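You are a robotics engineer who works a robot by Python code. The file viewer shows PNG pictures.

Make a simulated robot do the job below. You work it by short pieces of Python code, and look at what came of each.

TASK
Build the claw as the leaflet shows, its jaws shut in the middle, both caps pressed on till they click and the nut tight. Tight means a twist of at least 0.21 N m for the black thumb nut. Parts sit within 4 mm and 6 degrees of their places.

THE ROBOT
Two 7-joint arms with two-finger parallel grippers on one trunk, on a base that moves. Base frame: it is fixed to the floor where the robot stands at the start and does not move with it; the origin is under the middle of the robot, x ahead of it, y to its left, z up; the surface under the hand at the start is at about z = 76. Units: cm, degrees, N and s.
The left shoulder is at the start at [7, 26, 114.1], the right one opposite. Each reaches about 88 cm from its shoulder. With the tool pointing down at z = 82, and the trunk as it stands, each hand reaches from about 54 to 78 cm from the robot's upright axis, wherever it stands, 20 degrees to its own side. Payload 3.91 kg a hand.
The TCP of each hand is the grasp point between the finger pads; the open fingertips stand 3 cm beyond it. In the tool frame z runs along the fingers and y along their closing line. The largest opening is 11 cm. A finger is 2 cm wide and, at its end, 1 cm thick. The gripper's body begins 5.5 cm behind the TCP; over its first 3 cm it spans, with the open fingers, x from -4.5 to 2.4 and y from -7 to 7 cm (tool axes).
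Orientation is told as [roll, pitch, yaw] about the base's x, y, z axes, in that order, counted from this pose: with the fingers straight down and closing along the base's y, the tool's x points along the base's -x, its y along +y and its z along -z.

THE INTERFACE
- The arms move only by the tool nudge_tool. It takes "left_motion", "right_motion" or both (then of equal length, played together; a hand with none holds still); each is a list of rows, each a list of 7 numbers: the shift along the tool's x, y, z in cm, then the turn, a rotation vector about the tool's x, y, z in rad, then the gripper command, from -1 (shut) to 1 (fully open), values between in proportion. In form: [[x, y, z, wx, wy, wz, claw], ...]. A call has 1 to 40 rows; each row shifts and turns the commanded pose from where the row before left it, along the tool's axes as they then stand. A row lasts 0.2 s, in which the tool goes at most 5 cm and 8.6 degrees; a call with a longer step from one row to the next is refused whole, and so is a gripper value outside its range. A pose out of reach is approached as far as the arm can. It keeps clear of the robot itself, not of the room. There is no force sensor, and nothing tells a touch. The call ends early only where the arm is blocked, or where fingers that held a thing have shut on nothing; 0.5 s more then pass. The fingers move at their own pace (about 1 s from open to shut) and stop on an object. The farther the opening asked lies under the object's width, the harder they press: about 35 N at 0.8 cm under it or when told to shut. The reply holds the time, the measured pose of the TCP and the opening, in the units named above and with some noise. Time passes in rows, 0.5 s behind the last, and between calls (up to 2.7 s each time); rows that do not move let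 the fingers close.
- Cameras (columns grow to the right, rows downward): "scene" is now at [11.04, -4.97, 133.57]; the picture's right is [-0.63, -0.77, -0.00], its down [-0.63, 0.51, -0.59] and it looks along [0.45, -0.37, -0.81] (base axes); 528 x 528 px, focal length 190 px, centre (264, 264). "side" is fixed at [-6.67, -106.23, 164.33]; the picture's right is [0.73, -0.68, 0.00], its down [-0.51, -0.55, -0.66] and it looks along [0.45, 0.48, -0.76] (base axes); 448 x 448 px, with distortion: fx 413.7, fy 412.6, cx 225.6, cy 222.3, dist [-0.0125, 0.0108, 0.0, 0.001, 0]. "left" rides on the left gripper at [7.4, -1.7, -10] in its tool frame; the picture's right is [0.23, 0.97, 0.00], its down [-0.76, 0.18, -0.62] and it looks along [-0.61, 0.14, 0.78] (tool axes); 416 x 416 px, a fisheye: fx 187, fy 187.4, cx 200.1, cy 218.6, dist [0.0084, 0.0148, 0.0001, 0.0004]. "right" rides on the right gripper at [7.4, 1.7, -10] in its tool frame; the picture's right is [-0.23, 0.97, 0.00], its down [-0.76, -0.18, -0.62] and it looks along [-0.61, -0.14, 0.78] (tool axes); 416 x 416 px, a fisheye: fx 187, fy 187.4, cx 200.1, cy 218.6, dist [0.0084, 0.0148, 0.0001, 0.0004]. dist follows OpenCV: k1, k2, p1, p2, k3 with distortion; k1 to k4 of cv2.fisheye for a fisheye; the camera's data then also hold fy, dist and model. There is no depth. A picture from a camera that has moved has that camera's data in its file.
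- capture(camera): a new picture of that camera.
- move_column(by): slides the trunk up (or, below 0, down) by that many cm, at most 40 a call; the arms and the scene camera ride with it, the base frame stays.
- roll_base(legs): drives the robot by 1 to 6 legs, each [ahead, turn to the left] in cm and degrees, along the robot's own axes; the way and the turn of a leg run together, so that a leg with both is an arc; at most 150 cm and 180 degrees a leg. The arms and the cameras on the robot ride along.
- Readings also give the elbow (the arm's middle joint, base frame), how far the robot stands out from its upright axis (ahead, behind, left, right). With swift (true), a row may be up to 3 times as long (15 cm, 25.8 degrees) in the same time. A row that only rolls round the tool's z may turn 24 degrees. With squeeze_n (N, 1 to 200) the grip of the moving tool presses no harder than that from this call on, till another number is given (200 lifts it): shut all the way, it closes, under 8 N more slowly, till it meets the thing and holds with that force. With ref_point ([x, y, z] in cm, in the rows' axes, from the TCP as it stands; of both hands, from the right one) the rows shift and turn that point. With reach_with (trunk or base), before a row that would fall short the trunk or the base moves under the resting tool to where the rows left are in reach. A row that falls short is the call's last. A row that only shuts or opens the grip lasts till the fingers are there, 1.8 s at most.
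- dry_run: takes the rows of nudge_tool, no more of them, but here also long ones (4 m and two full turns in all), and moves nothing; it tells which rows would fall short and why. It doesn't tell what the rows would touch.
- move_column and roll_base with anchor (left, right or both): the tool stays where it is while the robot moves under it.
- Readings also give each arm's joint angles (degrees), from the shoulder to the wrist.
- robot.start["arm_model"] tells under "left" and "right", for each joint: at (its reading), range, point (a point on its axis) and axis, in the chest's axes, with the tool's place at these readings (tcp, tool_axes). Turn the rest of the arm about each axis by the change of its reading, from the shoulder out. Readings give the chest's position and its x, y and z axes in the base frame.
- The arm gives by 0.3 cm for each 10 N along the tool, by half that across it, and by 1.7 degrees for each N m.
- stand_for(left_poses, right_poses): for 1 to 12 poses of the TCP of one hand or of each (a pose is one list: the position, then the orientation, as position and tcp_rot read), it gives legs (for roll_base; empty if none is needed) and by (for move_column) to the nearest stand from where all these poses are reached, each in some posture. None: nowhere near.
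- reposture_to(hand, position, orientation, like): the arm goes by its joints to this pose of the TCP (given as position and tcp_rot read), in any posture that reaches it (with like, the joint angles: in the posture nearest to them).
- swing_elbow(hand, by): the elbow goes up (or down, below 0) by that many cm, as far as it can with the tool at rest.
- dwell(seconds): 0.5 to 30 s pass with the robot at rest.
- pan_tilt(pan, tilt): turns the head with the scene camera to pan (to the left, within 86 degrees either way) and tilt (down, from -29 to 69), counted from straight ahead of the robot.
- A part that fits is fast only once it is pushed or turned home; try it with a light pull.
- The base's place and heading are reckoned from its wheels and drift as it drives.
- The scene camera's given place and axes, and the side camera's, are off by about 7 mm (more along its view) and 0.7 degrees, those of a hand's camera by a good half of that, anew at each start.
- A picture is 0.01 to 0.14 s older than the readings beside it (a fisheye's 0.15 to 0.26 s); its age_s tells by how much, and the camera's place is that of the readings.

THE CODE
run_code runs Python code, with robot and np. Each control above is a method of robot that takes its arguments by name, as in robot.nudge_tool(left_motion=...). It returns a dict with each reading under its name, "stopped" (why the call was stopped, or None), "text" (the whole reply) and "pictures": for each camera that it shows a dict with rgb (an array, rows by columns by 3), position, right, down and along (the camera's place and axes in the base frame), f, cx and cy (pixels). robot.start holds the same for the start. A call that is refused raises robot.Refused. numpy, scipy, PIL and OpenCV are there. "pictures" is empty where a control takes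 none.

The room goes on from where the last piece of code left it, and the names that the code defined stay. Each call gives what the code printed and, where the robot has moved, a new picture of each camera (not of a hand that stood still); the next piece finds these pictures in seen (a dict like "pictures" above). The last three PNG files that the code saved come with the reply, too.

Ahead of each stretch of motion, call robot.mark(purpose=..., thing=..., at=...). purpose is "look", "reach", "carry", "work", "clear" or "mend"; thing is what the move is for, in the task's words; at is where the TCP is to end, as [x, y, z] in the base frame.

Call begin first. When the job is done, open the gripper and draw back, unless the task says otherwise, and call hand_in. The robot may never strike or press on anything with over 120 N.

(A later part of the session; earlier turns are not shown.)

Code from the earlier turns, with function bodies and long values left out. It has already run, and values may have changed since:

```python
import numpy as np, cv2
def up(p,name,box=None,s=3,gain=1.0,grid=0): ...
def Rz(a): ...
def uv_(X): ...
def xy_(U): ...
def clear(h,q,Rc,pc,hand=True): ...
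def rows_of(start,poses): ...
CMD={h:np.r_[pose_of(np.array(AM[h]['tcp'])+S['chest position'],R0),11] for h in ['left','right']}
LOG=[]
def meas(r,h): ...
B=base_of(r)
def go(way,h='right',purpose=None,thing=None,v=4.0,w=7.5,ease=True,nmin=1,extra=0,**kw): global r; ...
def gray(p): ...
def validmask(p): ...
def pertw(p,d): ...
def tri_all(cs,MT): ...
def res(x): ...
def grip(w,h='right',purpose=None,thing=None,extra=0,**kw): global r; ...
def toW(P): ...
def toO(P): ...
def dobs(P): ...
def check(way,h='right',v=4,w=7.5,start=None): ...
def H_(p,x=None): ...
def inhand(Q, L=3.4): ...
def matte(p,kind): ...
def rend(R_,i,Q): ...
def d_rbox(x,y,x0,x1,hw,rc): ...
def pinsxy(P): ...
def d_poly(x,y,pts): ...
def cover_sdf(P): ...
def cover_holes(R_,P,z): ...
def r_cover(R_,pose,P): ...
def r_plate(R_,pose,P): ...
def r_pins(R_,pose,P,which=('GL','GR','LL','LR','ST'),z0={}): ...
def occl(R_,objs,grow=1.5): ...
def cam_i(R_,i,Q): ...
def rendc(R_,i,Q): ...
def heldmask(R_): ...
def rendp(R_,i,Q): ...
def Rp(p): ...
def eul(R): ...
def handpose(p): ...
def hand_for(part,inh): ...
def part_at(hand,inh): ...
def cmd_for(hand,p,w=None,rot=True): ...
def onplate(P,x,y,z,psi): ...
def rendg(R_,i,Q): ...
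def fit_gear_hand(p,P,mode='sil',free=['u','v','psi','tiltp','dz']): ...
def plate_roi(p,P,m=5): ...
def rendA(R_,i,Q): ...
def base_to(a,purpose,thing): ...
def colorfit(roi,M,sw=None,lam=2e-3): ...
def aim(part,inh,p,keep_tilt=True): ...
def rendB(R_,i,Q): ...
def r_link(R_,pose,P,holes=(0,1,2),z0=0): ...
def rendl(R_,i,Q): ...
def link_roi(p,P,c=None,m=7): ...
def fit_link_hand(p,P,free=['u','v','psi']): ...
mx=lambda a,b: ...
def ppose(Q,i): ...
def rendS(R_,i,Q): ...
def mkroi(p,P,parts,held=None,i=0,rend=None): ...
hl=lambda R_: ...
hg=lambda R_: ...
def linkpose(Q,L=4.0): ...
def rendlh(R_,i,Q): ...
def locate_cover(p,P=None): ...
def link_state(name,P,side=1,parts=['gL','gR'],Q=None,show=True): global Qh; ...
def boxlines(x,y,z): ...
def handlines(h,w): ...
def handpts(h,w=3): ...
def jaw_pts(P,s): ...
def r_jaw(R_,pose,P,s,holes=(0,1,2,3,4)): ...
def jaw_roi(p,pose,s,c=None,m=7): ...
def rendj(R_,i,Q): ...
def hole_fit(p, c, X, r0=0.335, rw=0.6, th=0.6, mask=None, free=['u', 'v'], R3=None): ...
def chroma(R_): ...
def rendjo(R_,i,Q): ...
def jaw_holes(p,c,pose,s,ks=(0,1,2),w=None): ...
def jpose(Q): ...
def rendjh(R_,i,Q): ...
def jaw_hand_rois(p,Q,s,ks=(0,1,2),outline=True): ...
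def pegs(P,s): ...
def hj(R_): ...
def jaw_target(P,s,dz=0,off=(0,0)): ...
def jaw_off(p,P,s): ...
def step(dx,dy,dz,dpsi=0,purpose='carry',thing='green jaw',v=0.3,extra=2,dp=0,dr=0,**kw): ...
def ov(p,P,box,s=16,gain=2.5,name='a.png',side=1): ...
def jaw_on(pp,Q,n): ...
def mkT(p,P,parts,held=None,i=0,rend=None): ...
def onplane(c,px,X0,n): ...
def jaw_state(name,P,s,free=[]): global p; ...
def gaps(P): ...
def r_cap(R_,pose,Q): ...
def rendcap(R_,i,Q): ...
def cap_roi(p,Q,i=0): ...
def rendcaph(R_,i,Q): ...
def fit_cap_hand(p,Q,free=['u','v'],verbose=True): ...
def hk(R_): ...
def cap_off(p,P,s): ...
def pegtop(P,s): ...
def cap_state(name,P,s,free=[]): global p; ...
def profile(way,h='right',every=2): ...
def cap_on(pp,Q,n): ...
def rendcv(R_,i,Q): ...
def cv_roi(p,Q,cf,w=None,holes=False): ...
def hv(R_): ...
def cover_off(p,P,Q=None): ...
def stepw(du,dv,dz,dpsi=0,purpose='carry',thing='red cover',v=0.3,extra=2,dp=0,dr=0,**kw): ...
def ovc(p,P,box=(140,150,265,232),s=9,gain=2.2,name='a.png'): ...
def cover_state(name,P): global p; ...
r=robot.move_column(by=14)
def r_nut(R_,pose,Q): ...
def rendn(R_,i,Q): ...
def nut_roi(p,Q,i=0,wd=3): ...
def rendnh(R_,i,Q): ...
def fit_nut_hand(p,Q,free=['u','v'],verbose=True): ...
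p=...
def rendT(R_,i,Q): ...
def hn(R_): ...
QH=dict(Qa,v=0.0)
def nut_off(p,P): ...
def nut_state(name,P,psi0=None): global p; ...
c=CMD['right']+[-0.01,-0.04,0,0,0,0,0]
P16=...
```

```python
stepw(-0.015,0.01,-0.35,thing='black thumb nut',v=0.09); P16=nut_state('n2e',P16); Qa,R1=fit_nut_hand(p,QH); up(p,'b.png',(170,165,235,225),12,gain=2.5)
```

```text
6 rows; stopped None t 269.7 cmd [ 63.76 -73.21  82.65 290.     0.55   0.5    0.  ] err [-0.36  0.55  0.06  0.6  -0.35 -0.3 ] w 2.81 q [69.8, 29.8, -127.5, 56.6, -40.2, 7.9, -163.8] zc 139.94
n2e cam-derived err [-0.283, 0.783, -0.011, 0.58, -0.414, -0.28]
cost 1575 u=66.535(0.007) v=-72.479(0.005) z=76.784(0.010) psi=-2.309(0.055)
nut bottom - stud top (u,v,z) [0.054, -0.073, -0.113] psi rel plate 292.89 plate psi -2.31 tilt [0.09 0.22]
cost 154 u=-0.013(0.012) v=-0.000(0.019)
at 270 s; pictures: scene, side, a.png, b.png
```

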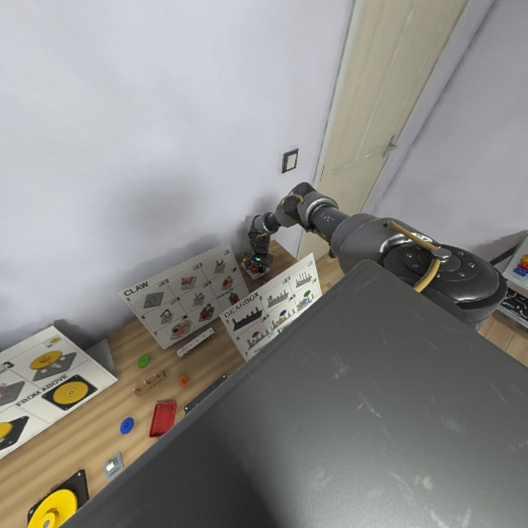

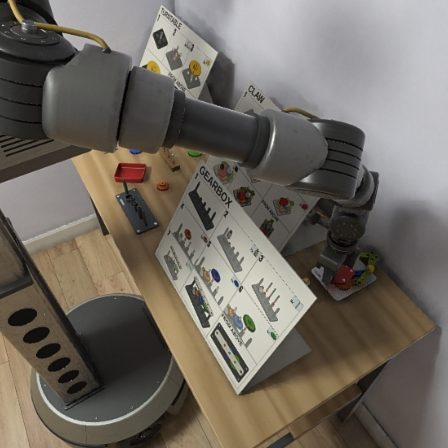

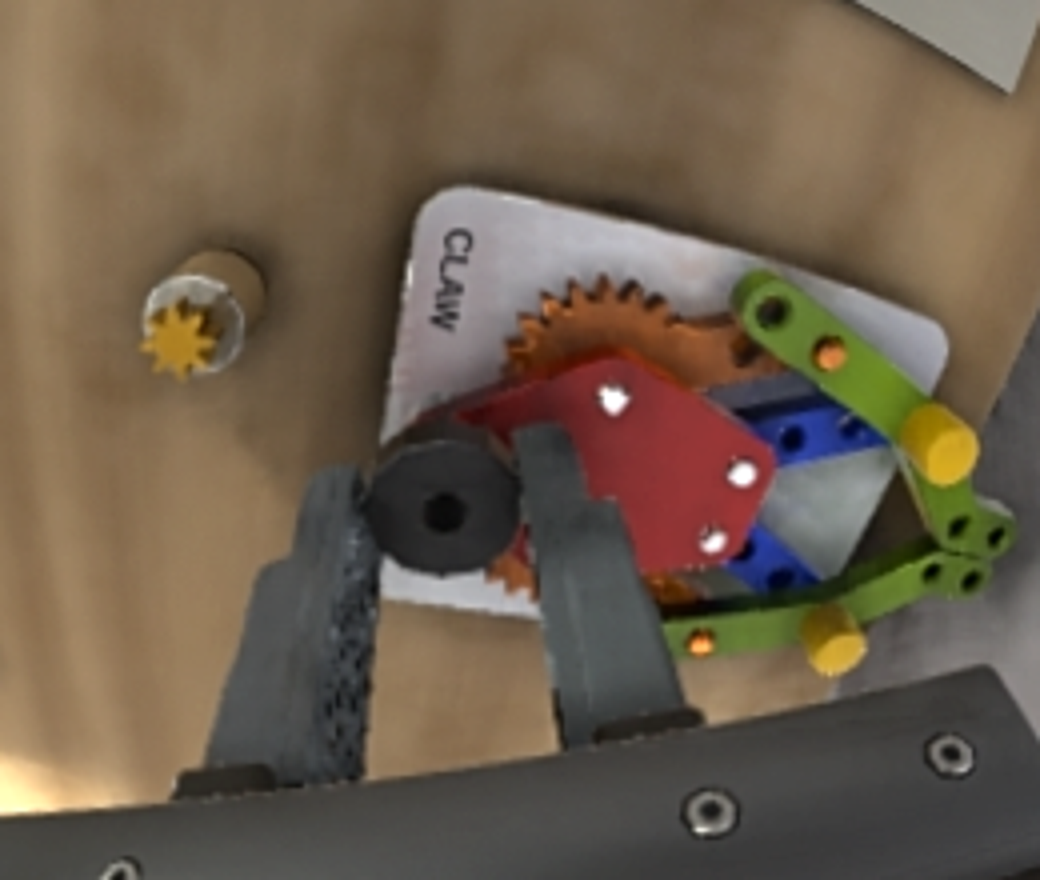

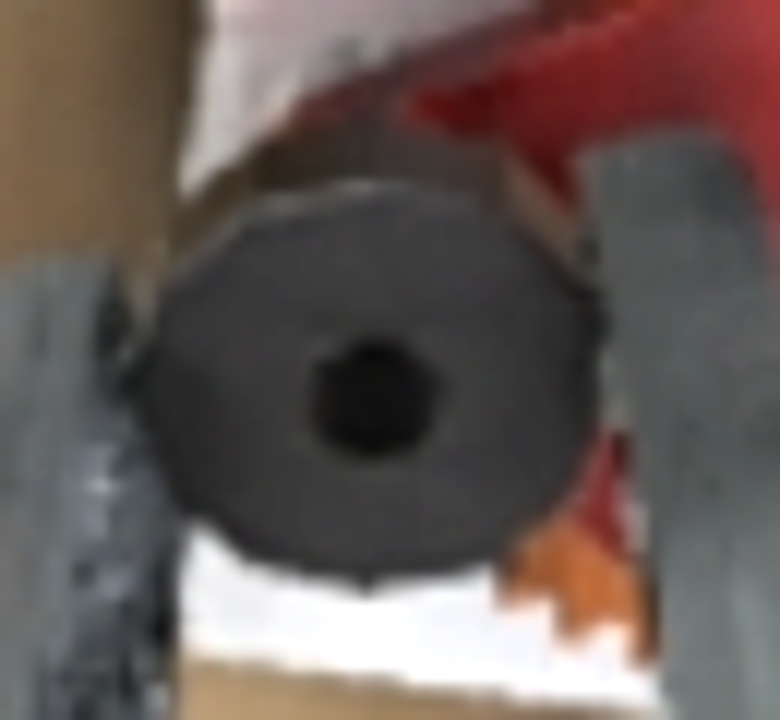

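```python
c=CMD['right']+[-0.01,0.01,0.13,0,0,0,0]; c2=c+[-0.065,0.085,0,0,0,0,0]
go([c,c2],purpose='work',thing='black thumb nut',v=0.05,ease=False,extra=2)
P16=nut_state('n2f',P16)
```

```text
7 rows; stopped None t 271.2 cmd [ 63.69 -73.12  82.78 290.     0.55   0.5    0.  ] err [-0.37  0.53 -0.29  0.6  -0.65 -0.4 ] w 2.81 q [69.8, 29.8, -127.5, 56.7, -40.2, 7.9, -163.7] zc 139.89
n2f cam-derived err [-0.37, 0.803, -0.219, 0.625, -0.538, -0.504]
cost 1628 u=66.386(0.007) v=-72.333(0.005) z=76.803(0.010) psi=-2.683(0.053)
nut bottom - stud top (u,v,z) [0.026, -0.123, -0.212] psi rel plate 293.31 plate psi -2.68 tilt [-0.03 -0.  ]
at 271 s; pictures: scene, side, a.png
```

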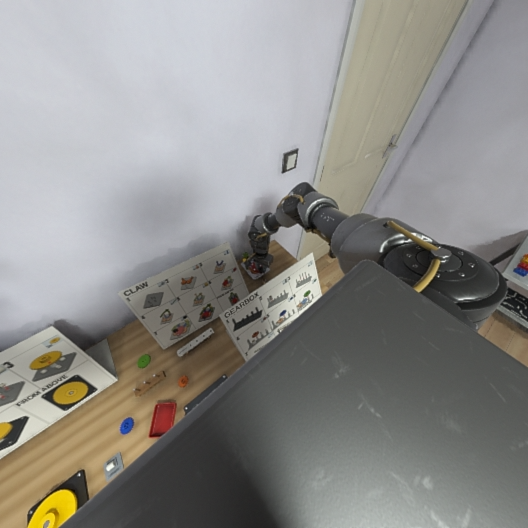

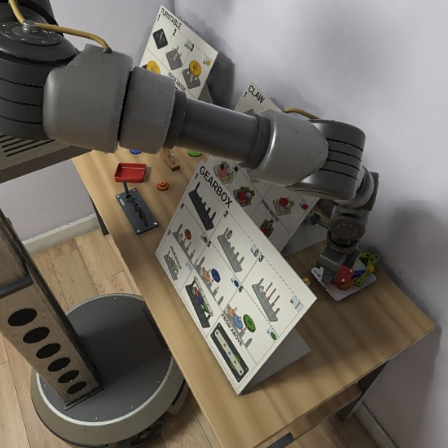

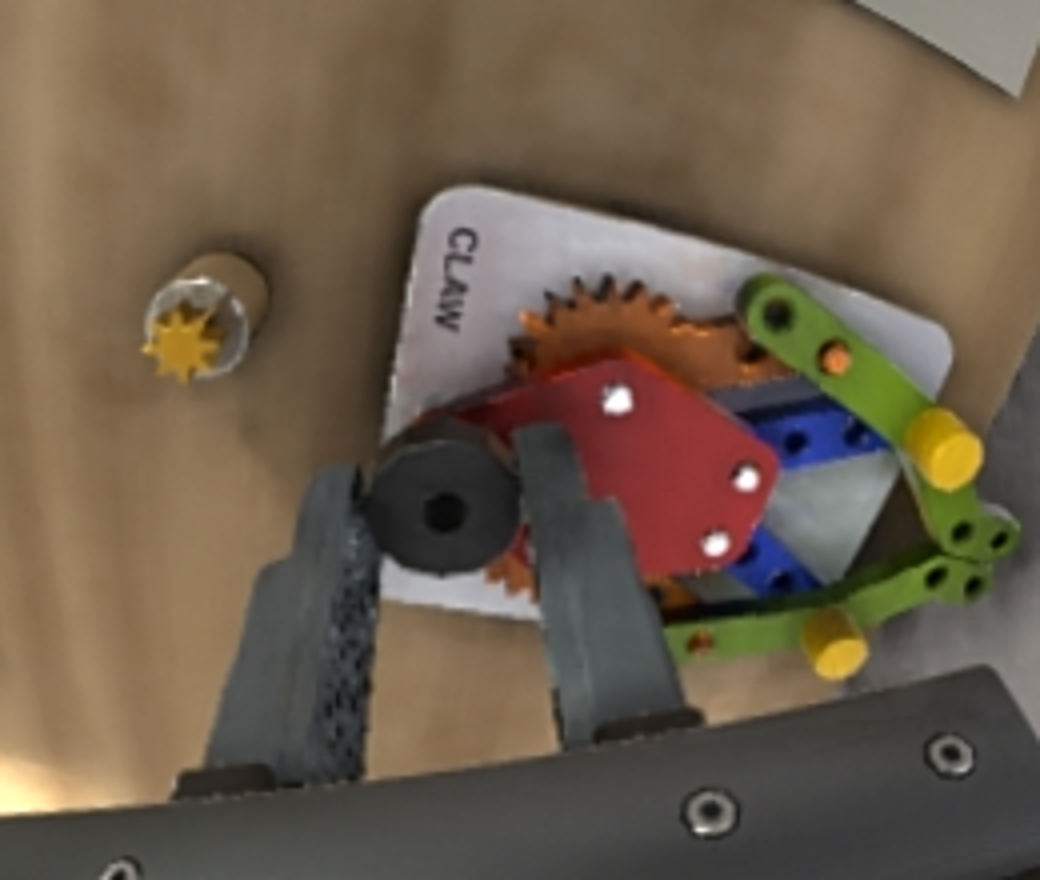

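```python
stepw(0,-0.01,-0.35,purpose='work',thing='black thumb nut',v=0.09); P16=nut_state('n2g',P16); up(p,'b.png',(170,165,235,225),12,gain=2.5)
```

```text
6 rows; stopped None t 272.5 cmd [ 63.69 -73.13  82.43 290.     0.55   0.5    0.  ] err [-0.61  0.58 -0.32  0.6  -0.65 -0.5 ] w 2.81 q [69.2, 29.3, -127.6, 55.7, -40.0, 8.3, -163.9] zc 139.89
n2g cam-derived err [-0.409, 0.842, -0.248, 0.625, -0.701, -0.553]
cost 1671 u=66.293(0.006) v=-72.271(0.005) z=76.777(0.010) psi=-3.126(0.053)
nut bottom - stud top (u,v,z) [0.073, -0.172, -0.564] psi rel plate 293.75 plate psi -3.13 tilt [-0.2  -0.05]
at 273 s; pictures: scene, right, side, a.png, b.png
```

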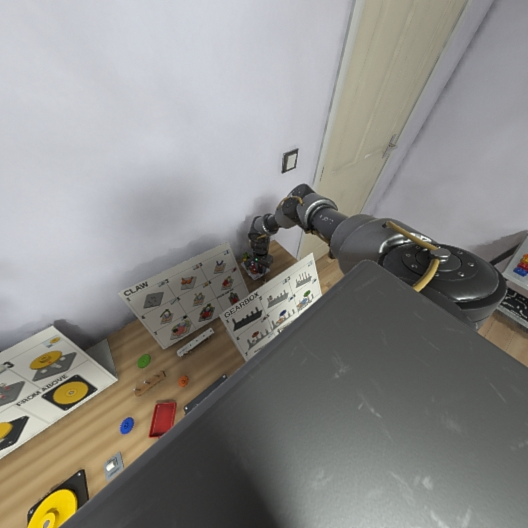

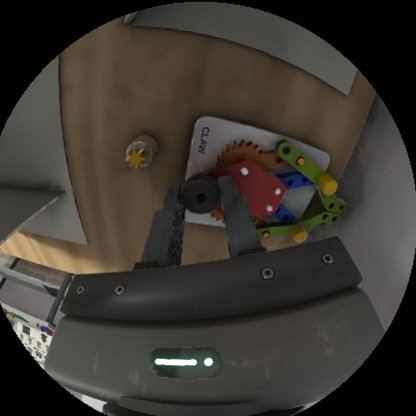

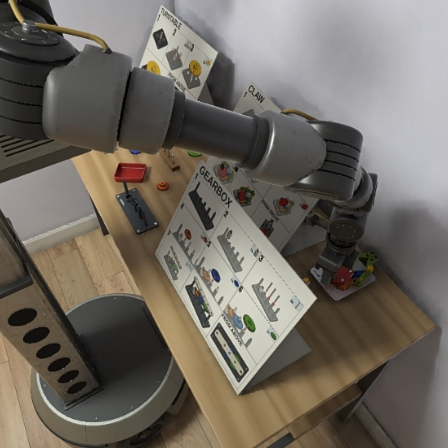

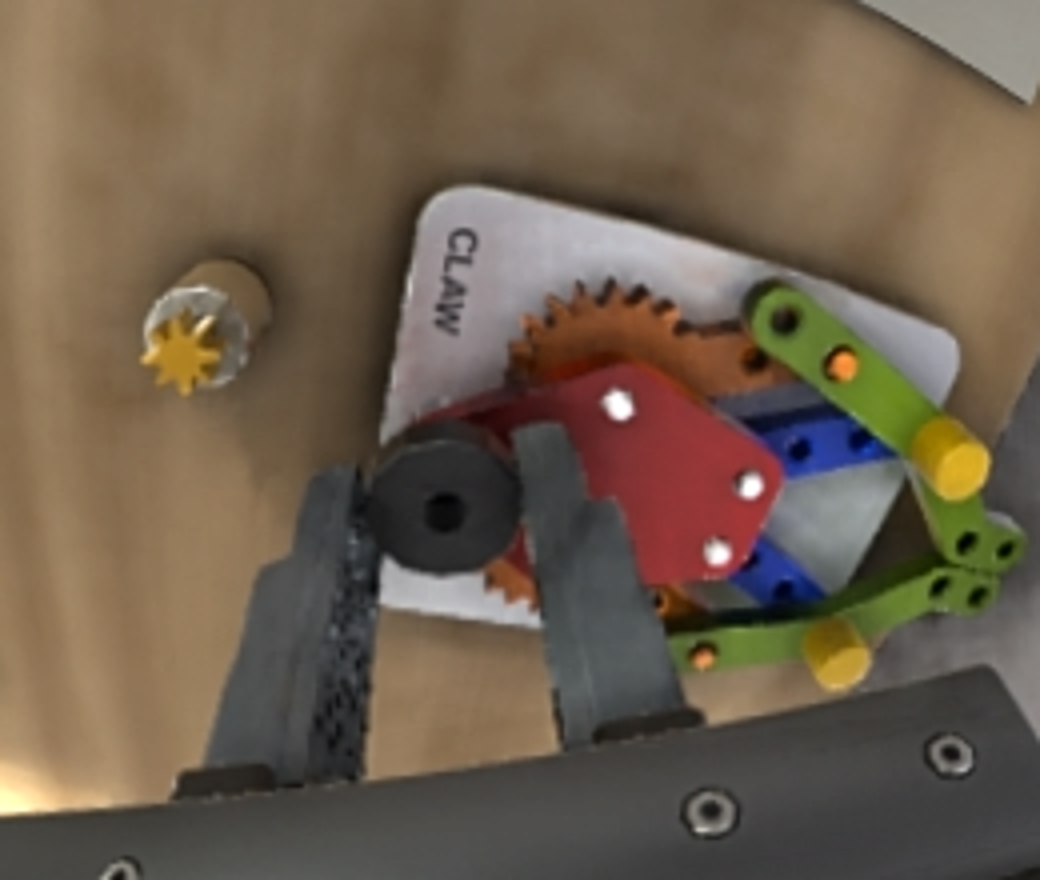

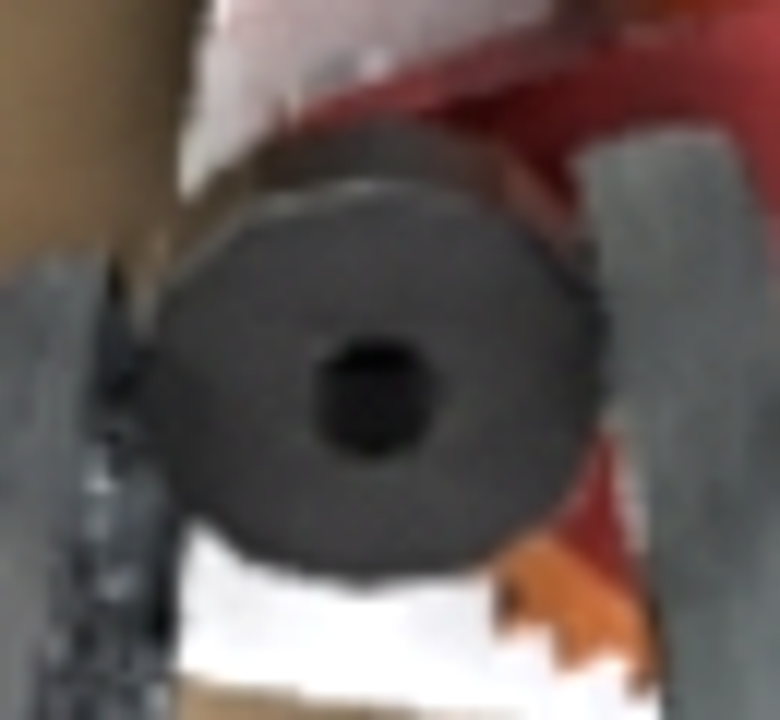

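```python
stepw(0,-0.01,-0.35,purpose='work',thing='black thumb nut',v=0.09); P16=nut_state('n2h',P16); up(p,'b.png',(170,165,235,225),12,gain=2.5)
```

```text
6 rows; stopped None t 273.8 cmd [ 63.69 -73.14  82.08 290.     0.55   0.5    0.  ] err [-0.61  0.59  0.02  0.6  -0.65 -0.4 ] w 2.81 q [69.2, 29.2, -127.6, 55.5, -39.9, 8.4, -163.9] zc 139.87
n2h cam-derived err [-0.413, 0.856, 0.095, 0.602, -0.66, -0.501]
cost 1687 u=66.291(0.006) v=-72.268(0.005) z=76.777(0.010) psi=-3.143(0.052)
nut bottom - stud top (u,v,z) [0.075, -0.173, -0.57] psi rel plate 293.75 plate psi -3.14 tilt [-0.15 -0.  ]
at 274 s; pictures: scene, side, a.png, b.png
```

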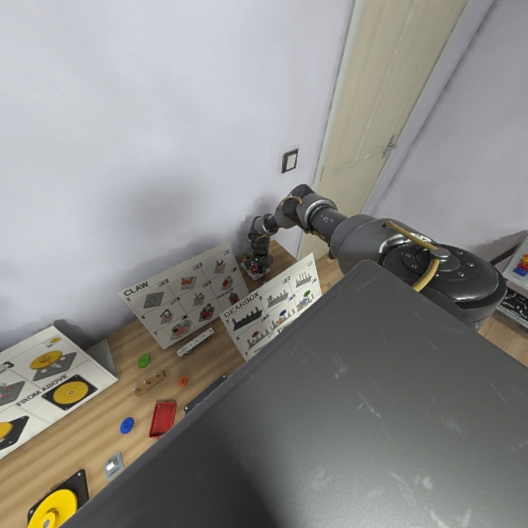

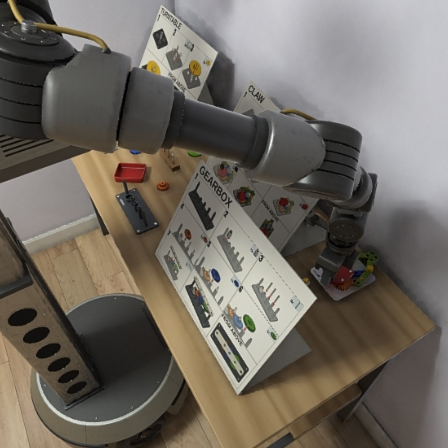

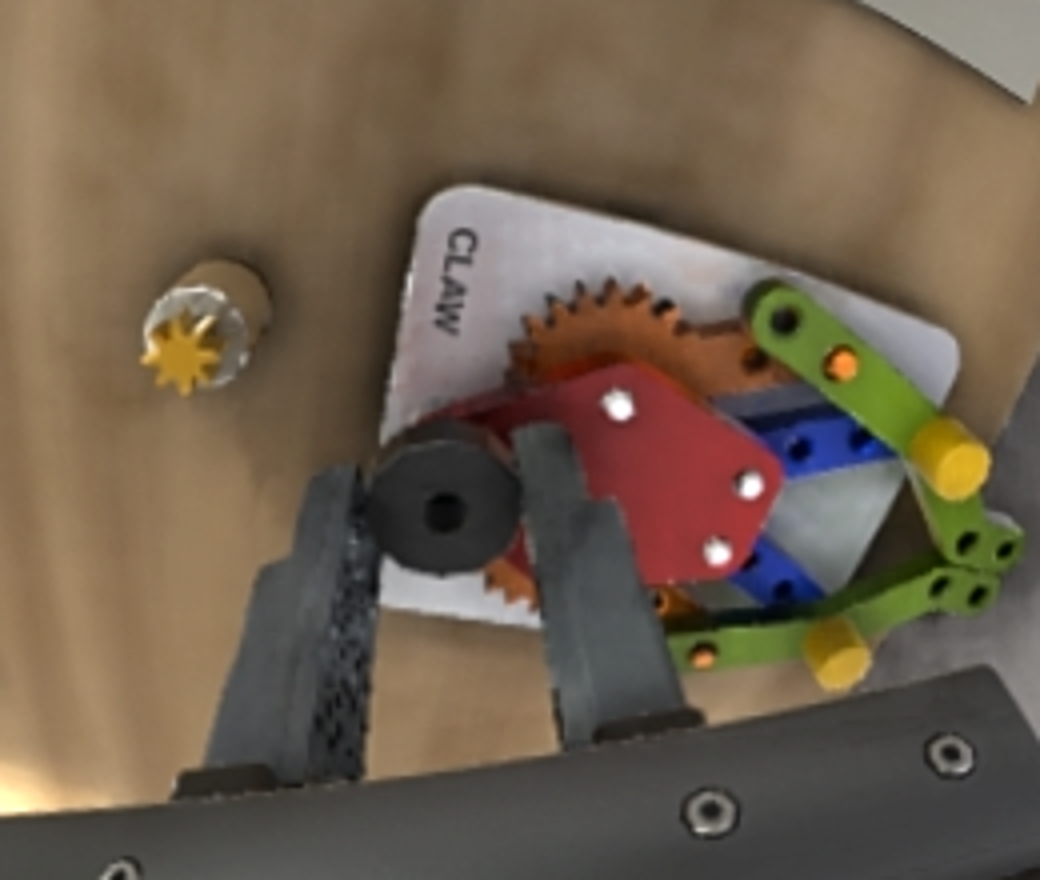

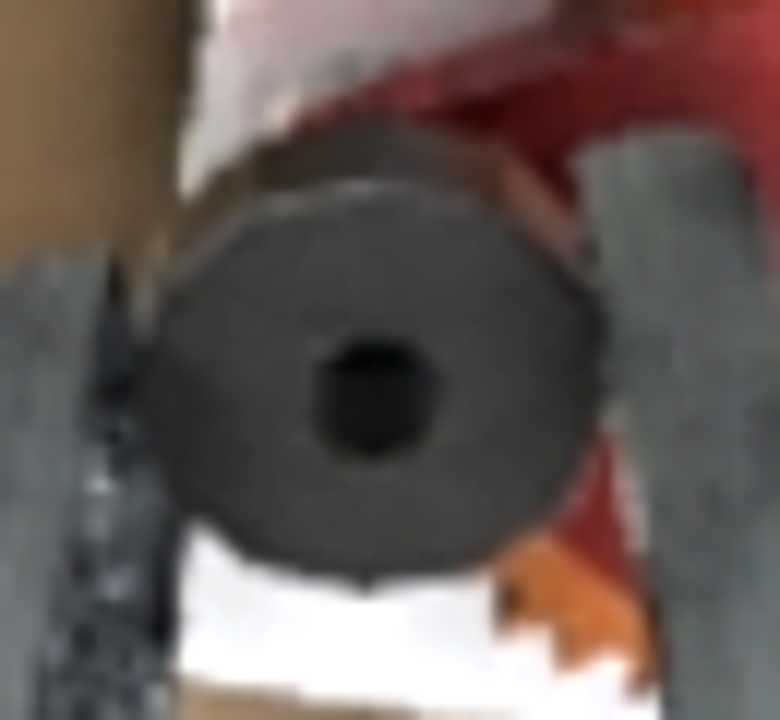

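```python
AX=np.array([-0.18,0,-2.5])
def screw_path(deg,dz,w=8.4,ax=None,start=None):
    c=CMD['right'] if start is None else start; ax=AX if ax is None else ax; R0_=Rp(c); A=c[:3]+R0_@ax; n=int(np.ceil(abs(deg)/w)); out=[]
    for k in range(1,n+1):
        f=k/n; R=R0_@Rz(-deg*f); e=np.array(eul(R)); e[0]=c[3]-deg*f+((e[0]-(c[3]-deg*f)+180)%360-180)
        out.append(np.r_[A+[0,0,-dz*f]-R@ax,e,c[6]])
    return np.array(out)
def run_path(ps,purpose,thing,extra=0,**kw):
    global r
    h='right'
    if extra: ps=np.r_[ps,[ps[-1]]*extra]
    robot.mark(purpose=purpose,thing=thing,at=[float(x) for x in xy_(ps[-1][:3])])
    for i in range(0,len(ps),40):
        r=robot.nudge_tool(right_motion=rows_of(CMD[h],ps[i:i+40]),**kw); CMD[h]=ps[i:i+40][-1].copy()
        if r['stopped']: print(r['text']); break
    e=meas(r,h)-CMD[h][:6]; e[3]=(e[3]+180)%360-180
    print(len(ps),'rows; stopped',r['stopped'],'t',r['clock'],'cmd',CMD[h],'err',e,'w',r['right_grip_width'],'q',r['right_joint angles'])
    LOG.append(dict({k:v for k,v in r.items() if k!='pictures'},cmd={k:v.copy() for k,v in CMD.items()}))
ps=screw_path(330,0.5); o=profile(list(ps[::3]),every=12); print(min(x[0] for ab in o for x in ab)); print(robot.dry_run(right_motion=rows_of(CMD['right'],ps))['text'][:300])
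run_path(screw_path(90,0.06),'work','black thumb nut',extra=2)
P16=nut_state('n3a',P16)
```

```text
[ 64. -73.  82. 288.] 8.2 claw | 2.5 claw [  69.   29. -127.   55.  -40.    8. -162.]
[ 64. -73.  82. 244.] 8.4 claw | 3.7 claw [  64.   31. -113.   52.  -48.    2. -127.]
[ 63. -73.  82. 199.] 8.5 claw | 6.3 claw [ 60.  32. -99.  50. -54.  -5. -91.]
[ 63. -73.  82. 155.] 8.5 claw | 6.1 claw [ 55.  32. -85.  47. -59. -12. -54.]
[ 64. -73.  82. 110.] 8.4 gear | 6.9 claw [ 51.  31. -72.  45. -62. -20. -17.]
[ 64. -73.  82.  65.] 7.1 gear | 7.0 claw [ 47.  30. -59.  42. -64. -28.  20.]
[ 64. -73.  82.  21.] 5.8 gear | 6.1 claw [ 43.  28. -46.  41. -65. -37.  57.]
[ 64. -73.  82. -24.] 4.3 gear | 6.2 claw [ 40.  27. -32.  41. -64. -46.  93.]
[ 64. -73.  82. -40.] 3.7 gear | 6.4 claw [ 38.  26. -27.  41. -64. -50. 106.]
2.291517201016876
every row is in reach
13 rows; stopped None t 276.5 cmd [ 63.46 -73.03  82.02 200.    -0.5    0.55   0.  ] err [-0.53  0.63  0.15  0.6   0.4  -0.55] w 2.81 q [59.7, 32.2, -99.2, 50.6, -54.3, -4.1, -91.4]
n3a cam-derived err [-0.286, 0.698, 0.299, 0.663, 0.496, -0.446]
cost 2587 u=66.397(0.004) v=-72.478(0.004) z=76.890(0.008) psi=-3.339(0.042)
nut bottom - stud top (u,v,z) [-0.128, -0.037, -0.544] psi rel plate 204.01 plate psi -3.34 tilt [-0.05  0.1 ]
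at 277 s; pictures: scene, right, side, a.png
```

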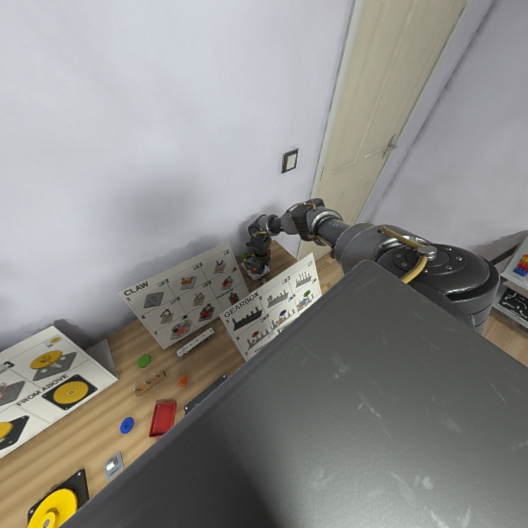

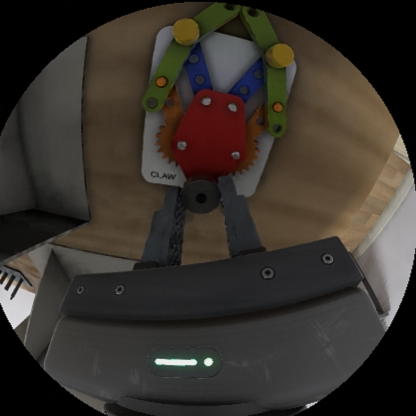

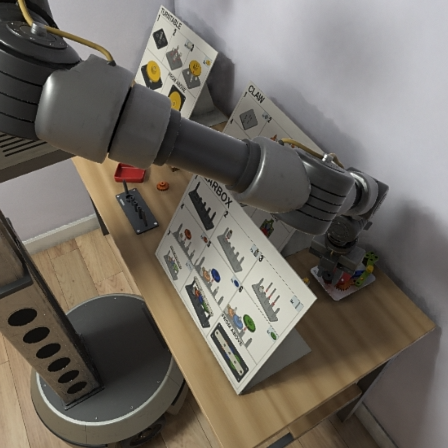

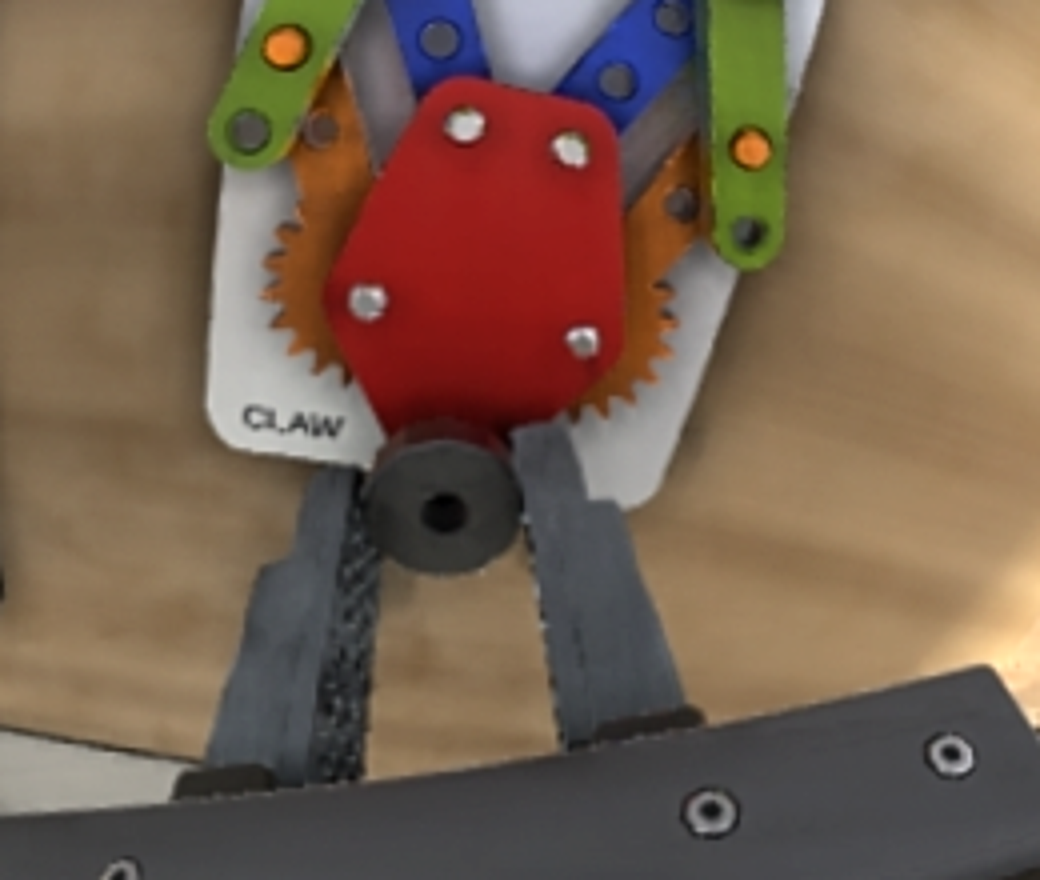

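```python
AX=np.array([-0.16,0,-2.5])
def status():
    q=np.array(r['right_joint angles']); print('clear',['%.1f %s'%x for x in clear('right',q,Rz(B[2]),np.array([B[0],B[1],r['chest position'][2]]))],'elbow',uv_(np.array(r['right_elbow'])),[l for l in r['text'].split('\n') if 'allow' in l])
status()
run_path(screw_path(118,-0.04),'work','black thumb nut',extra=2)
P16=nut_state('n3b',P16); status()
```

```text
clear ['8.4 claw', '6.1 claw'] elbow [ 44.63 -77.17 122.42] ["right joints allow a turn about the tool's z of: [360.0, -110.0]"]
17 rows; stopped None t 280.0 cmd [ 63.63 -72.82  82.06  82.    -0.25  -0.7    0.  ] err [-0.48  0.54  0.12  0.6   0.25  0.6 ] w 2.81 q [48.2, 30.9, -63.3, 44.6, -64.7, -25.0, 7.1]
n3b cam-derived err [-0.449, 0.459, 0.144, 0.406, 0.158, 0.575]
cost 1460 u=66.219(0.008) v=-72.725(0.005) z=76.901(0.011) psi=-3.378(0.057)
nut bottom - stud top (u,v,z) [0.061, 0.178, -0.669] psi rel plate 85.79 plate psi -3.38 tilt [-0.14 -0.12]
clear ['7.7 gear', '7.5 claw'] elbow [ 42.2  -76.64 118.47] ["right joints allow a turn about the tool's z of: [360.0, -230.0]"]
at 280 s; pictures: scene, right, side, a.png
```

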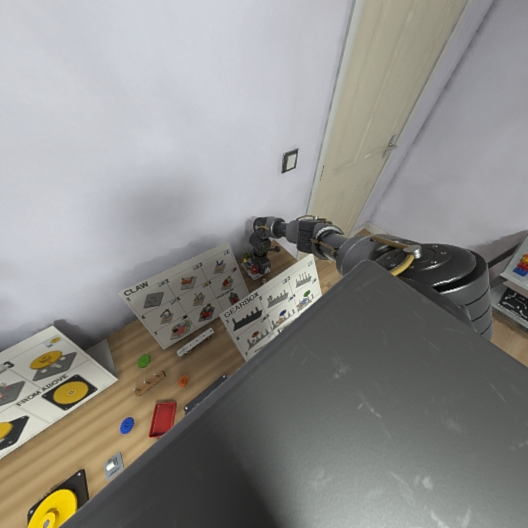

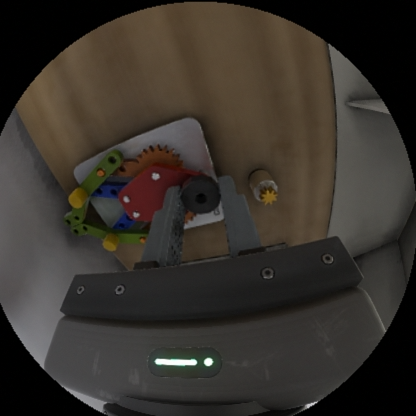

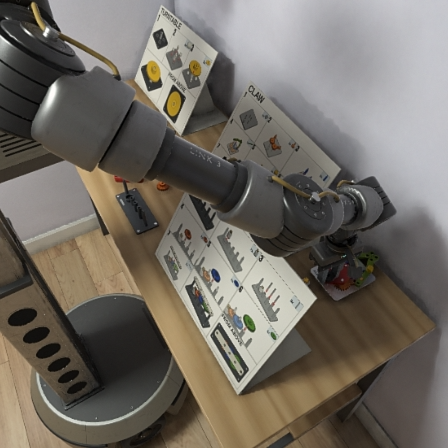

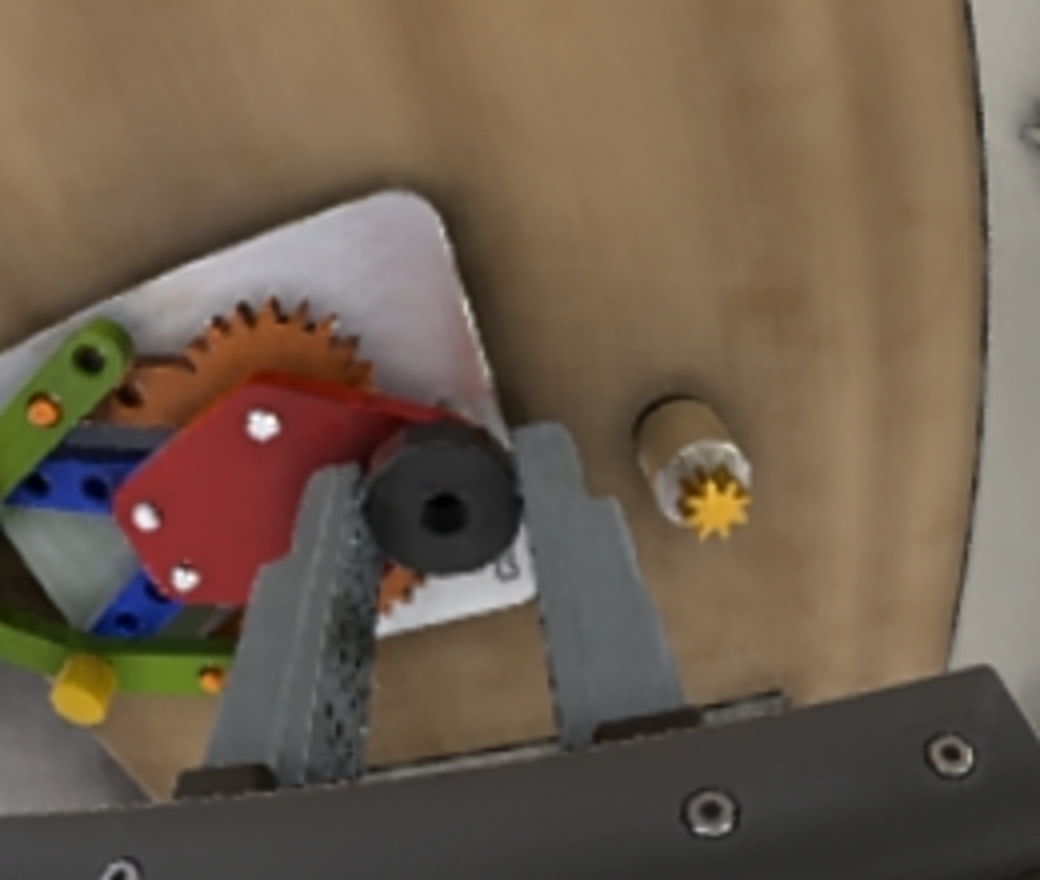

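```python
up(p,'b.png',(170,165,235,225),12,gain=2.5)
ps=screw_path(100,0.03); o=profile(list(ps[2::3]),every=9)
run_path(ps,'work','black thumb nut',extra=2)
P16=nut_state('n3c',P16); status(); up(p,'c.png',(170,165,235,225),12,gain=2.5)
```

```text
[ 64. -73.  82.  80.] 7.7 gear | 7.6 claw [ 48.  31. -63.  44. -64. -25.   8.]
[ 64. -73.  82.  47.] 6.8 gear | 6.9 claw [ 45.  30. -53.  43. -65. -32.  36.]
[ 64. -73.  82.  13.] 5.7 gear | 6.1 claw [ 43.  29. -43.  42. -66. -38.  64.]
[ 64. -73.  82. -18.] 4.7 gear | 6.3 claw [ 40.  27. -34.  42. -66. -45.  90.]
14 rows; stopped None t 282.9 cmd [ 63.76 -73.02  82.03 -18.     0.73  -0.13   0.  ] err [-0.47  0.63  0.05  0.6  -0.73  0.03] w 2.81 q [40.7, 27.6, -36.3, 42.2, -67.0, -43.4, 91.9]
n3c cam-derived err [-0.639, 0.58, 0.02, 0.449, -0.678, -0.023]
cost 942 u=65.997(0.009) v=-72.589(0.006) z=76.831(0.015) psi=-3.323(0.080)
nut bottom - stud top (u,v,z) [0.215, -0.041, -0.749] psi rel plate 345.78 plate psi -3.32 tilt [ 0.01 -0.15]
clear ['4.9 gear', '6.0 claw'] elbow [ 40.42 -75.64 115.42] ["right joints allow a turn about the tool's z of: [310.0, -330.0]"]
at 283 s; pictures: scene, right, side, b.png, a.png, c.png
```

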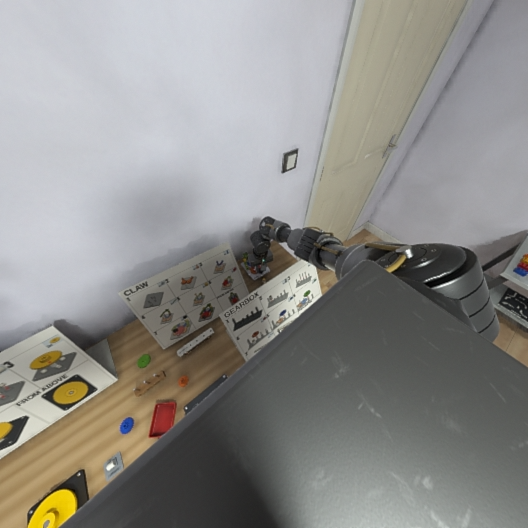

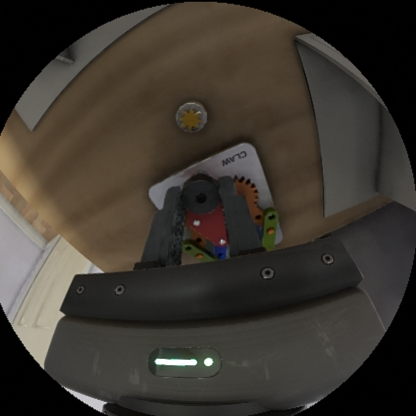

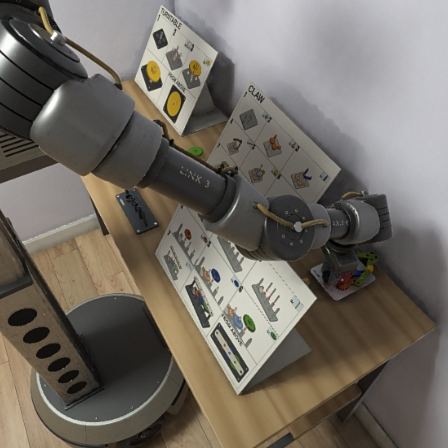

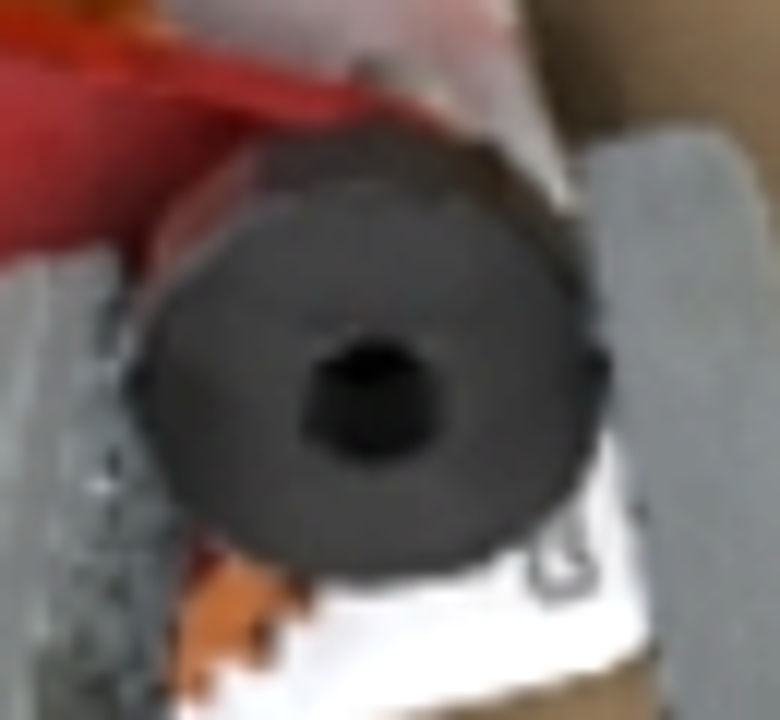

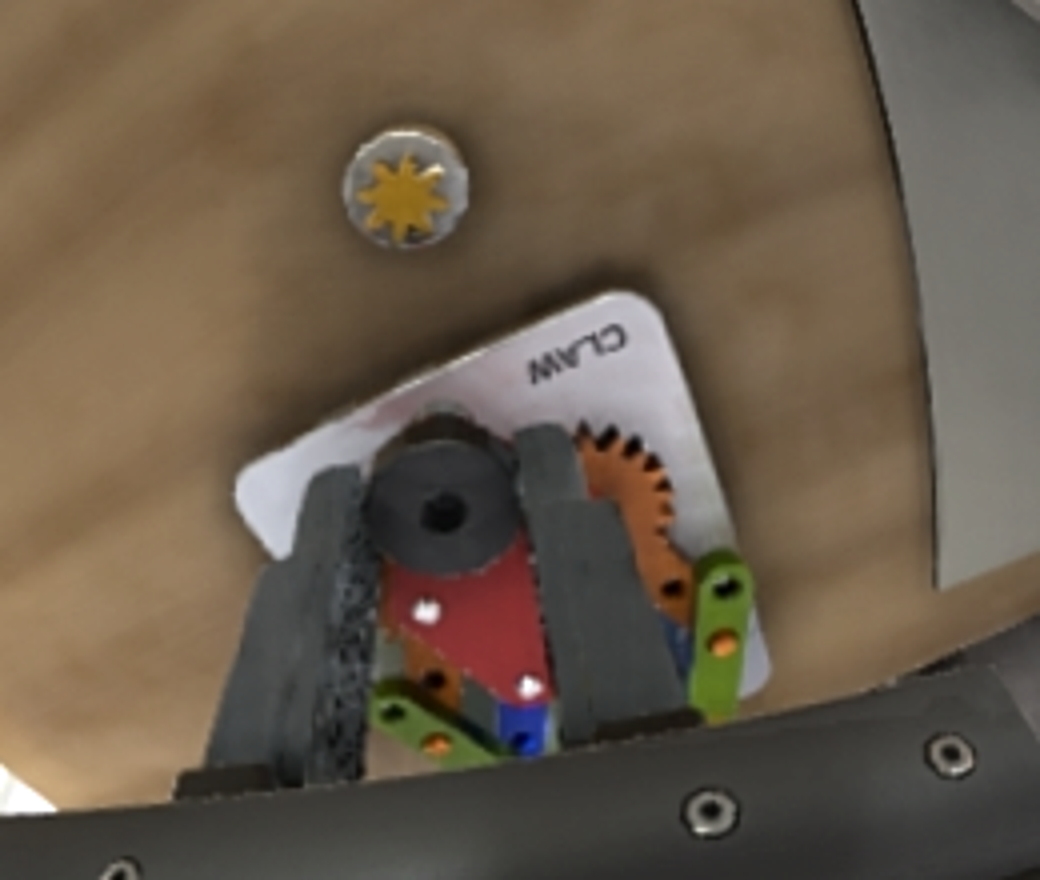

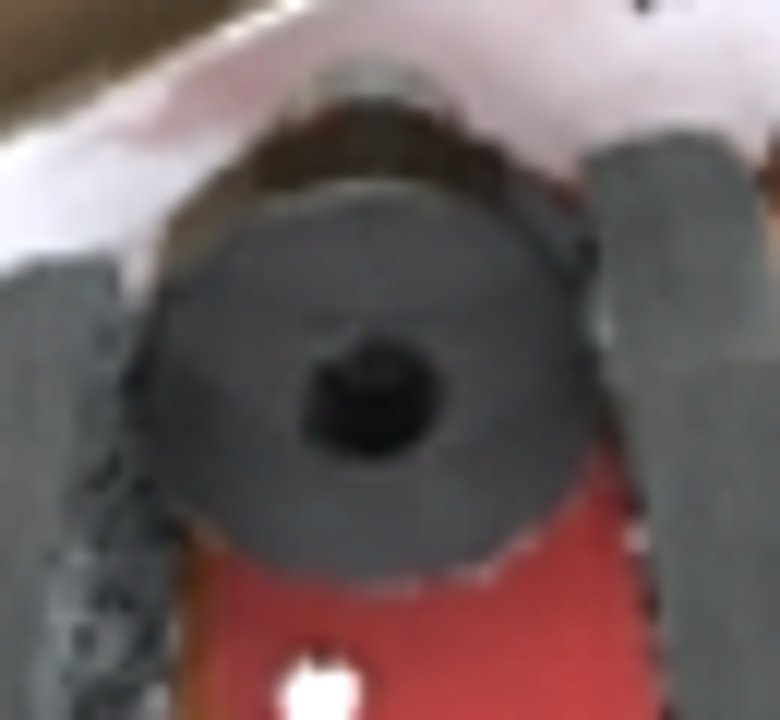

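```python
c=CMD['right'].copy(); c1=c+[0,0,0.3,0,0,0,0]
run_path(np.array([c+[0,0,0.15,0,0,0,0],c1]),'work','black thumb nut')
grip(3.8,purpose='reach',thing='black thumb nut')
c2=CMD['right'].copy(); c2[:3]+=Rp(c2)@[-0.15,0,0]
run_path(np.r_[[c2],screw_path(-150,0,w=22,ax=np.zeros(3),start=c2)],'reach','black thumb nut',extra=2)
P17=nut_state('n4a',P16); status(); up(p,'b.png',(160,155,245,235),10,gain=2.5)
```

```text
2 rows; stopped None t 283.6 cmd [ 63.76 -73.02  82.33 -18.     0.73  -0.13   0.  ] err [-0.48  0.64 -0.25  0.6  -0.73  0.03] w 2.81 q [40.6, 27.7, -36.3, 42.5, -67.2, -43.5, 92.2]
grip 3.82 None 284.1 [-0.51  0.67 -0.33  0.6  -0.83  0.03]
10 rows; stopped None t 286.6 cmd [ 63.62 -72.98  82.33 132.    -0.7   -0.26   3.8 ] err [-0.46  0.65 -0.3   0.6   1.    0.36] w 3.82 q [52.9, 31.8, -78.3, 46.5, -61.6, -15.5, -35.1]
n4a cam-derived err [-0.253, 0.667, -0.288, 0.606, 0.962, 0.334]
cost 5040 u=65.917(0.009) v=-72.569(0.007) z=76.933(0.015) psi=-3.103(0.068)
nut bottom - stud top (u,v,z) [0.529, 0.098, -0.862] psi rel plate 135.71 plate psi -3.10 tilt [0.22 0.08]
clear ['8.5 claw', '6.3 claw'] elbow [ 43.18 -76.95 119.92] ["right joints allow a turn about the tool's z of: [360.0, -180.0]"]
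at 287 s; pictures: scene, right, side, a.png, b.png
```

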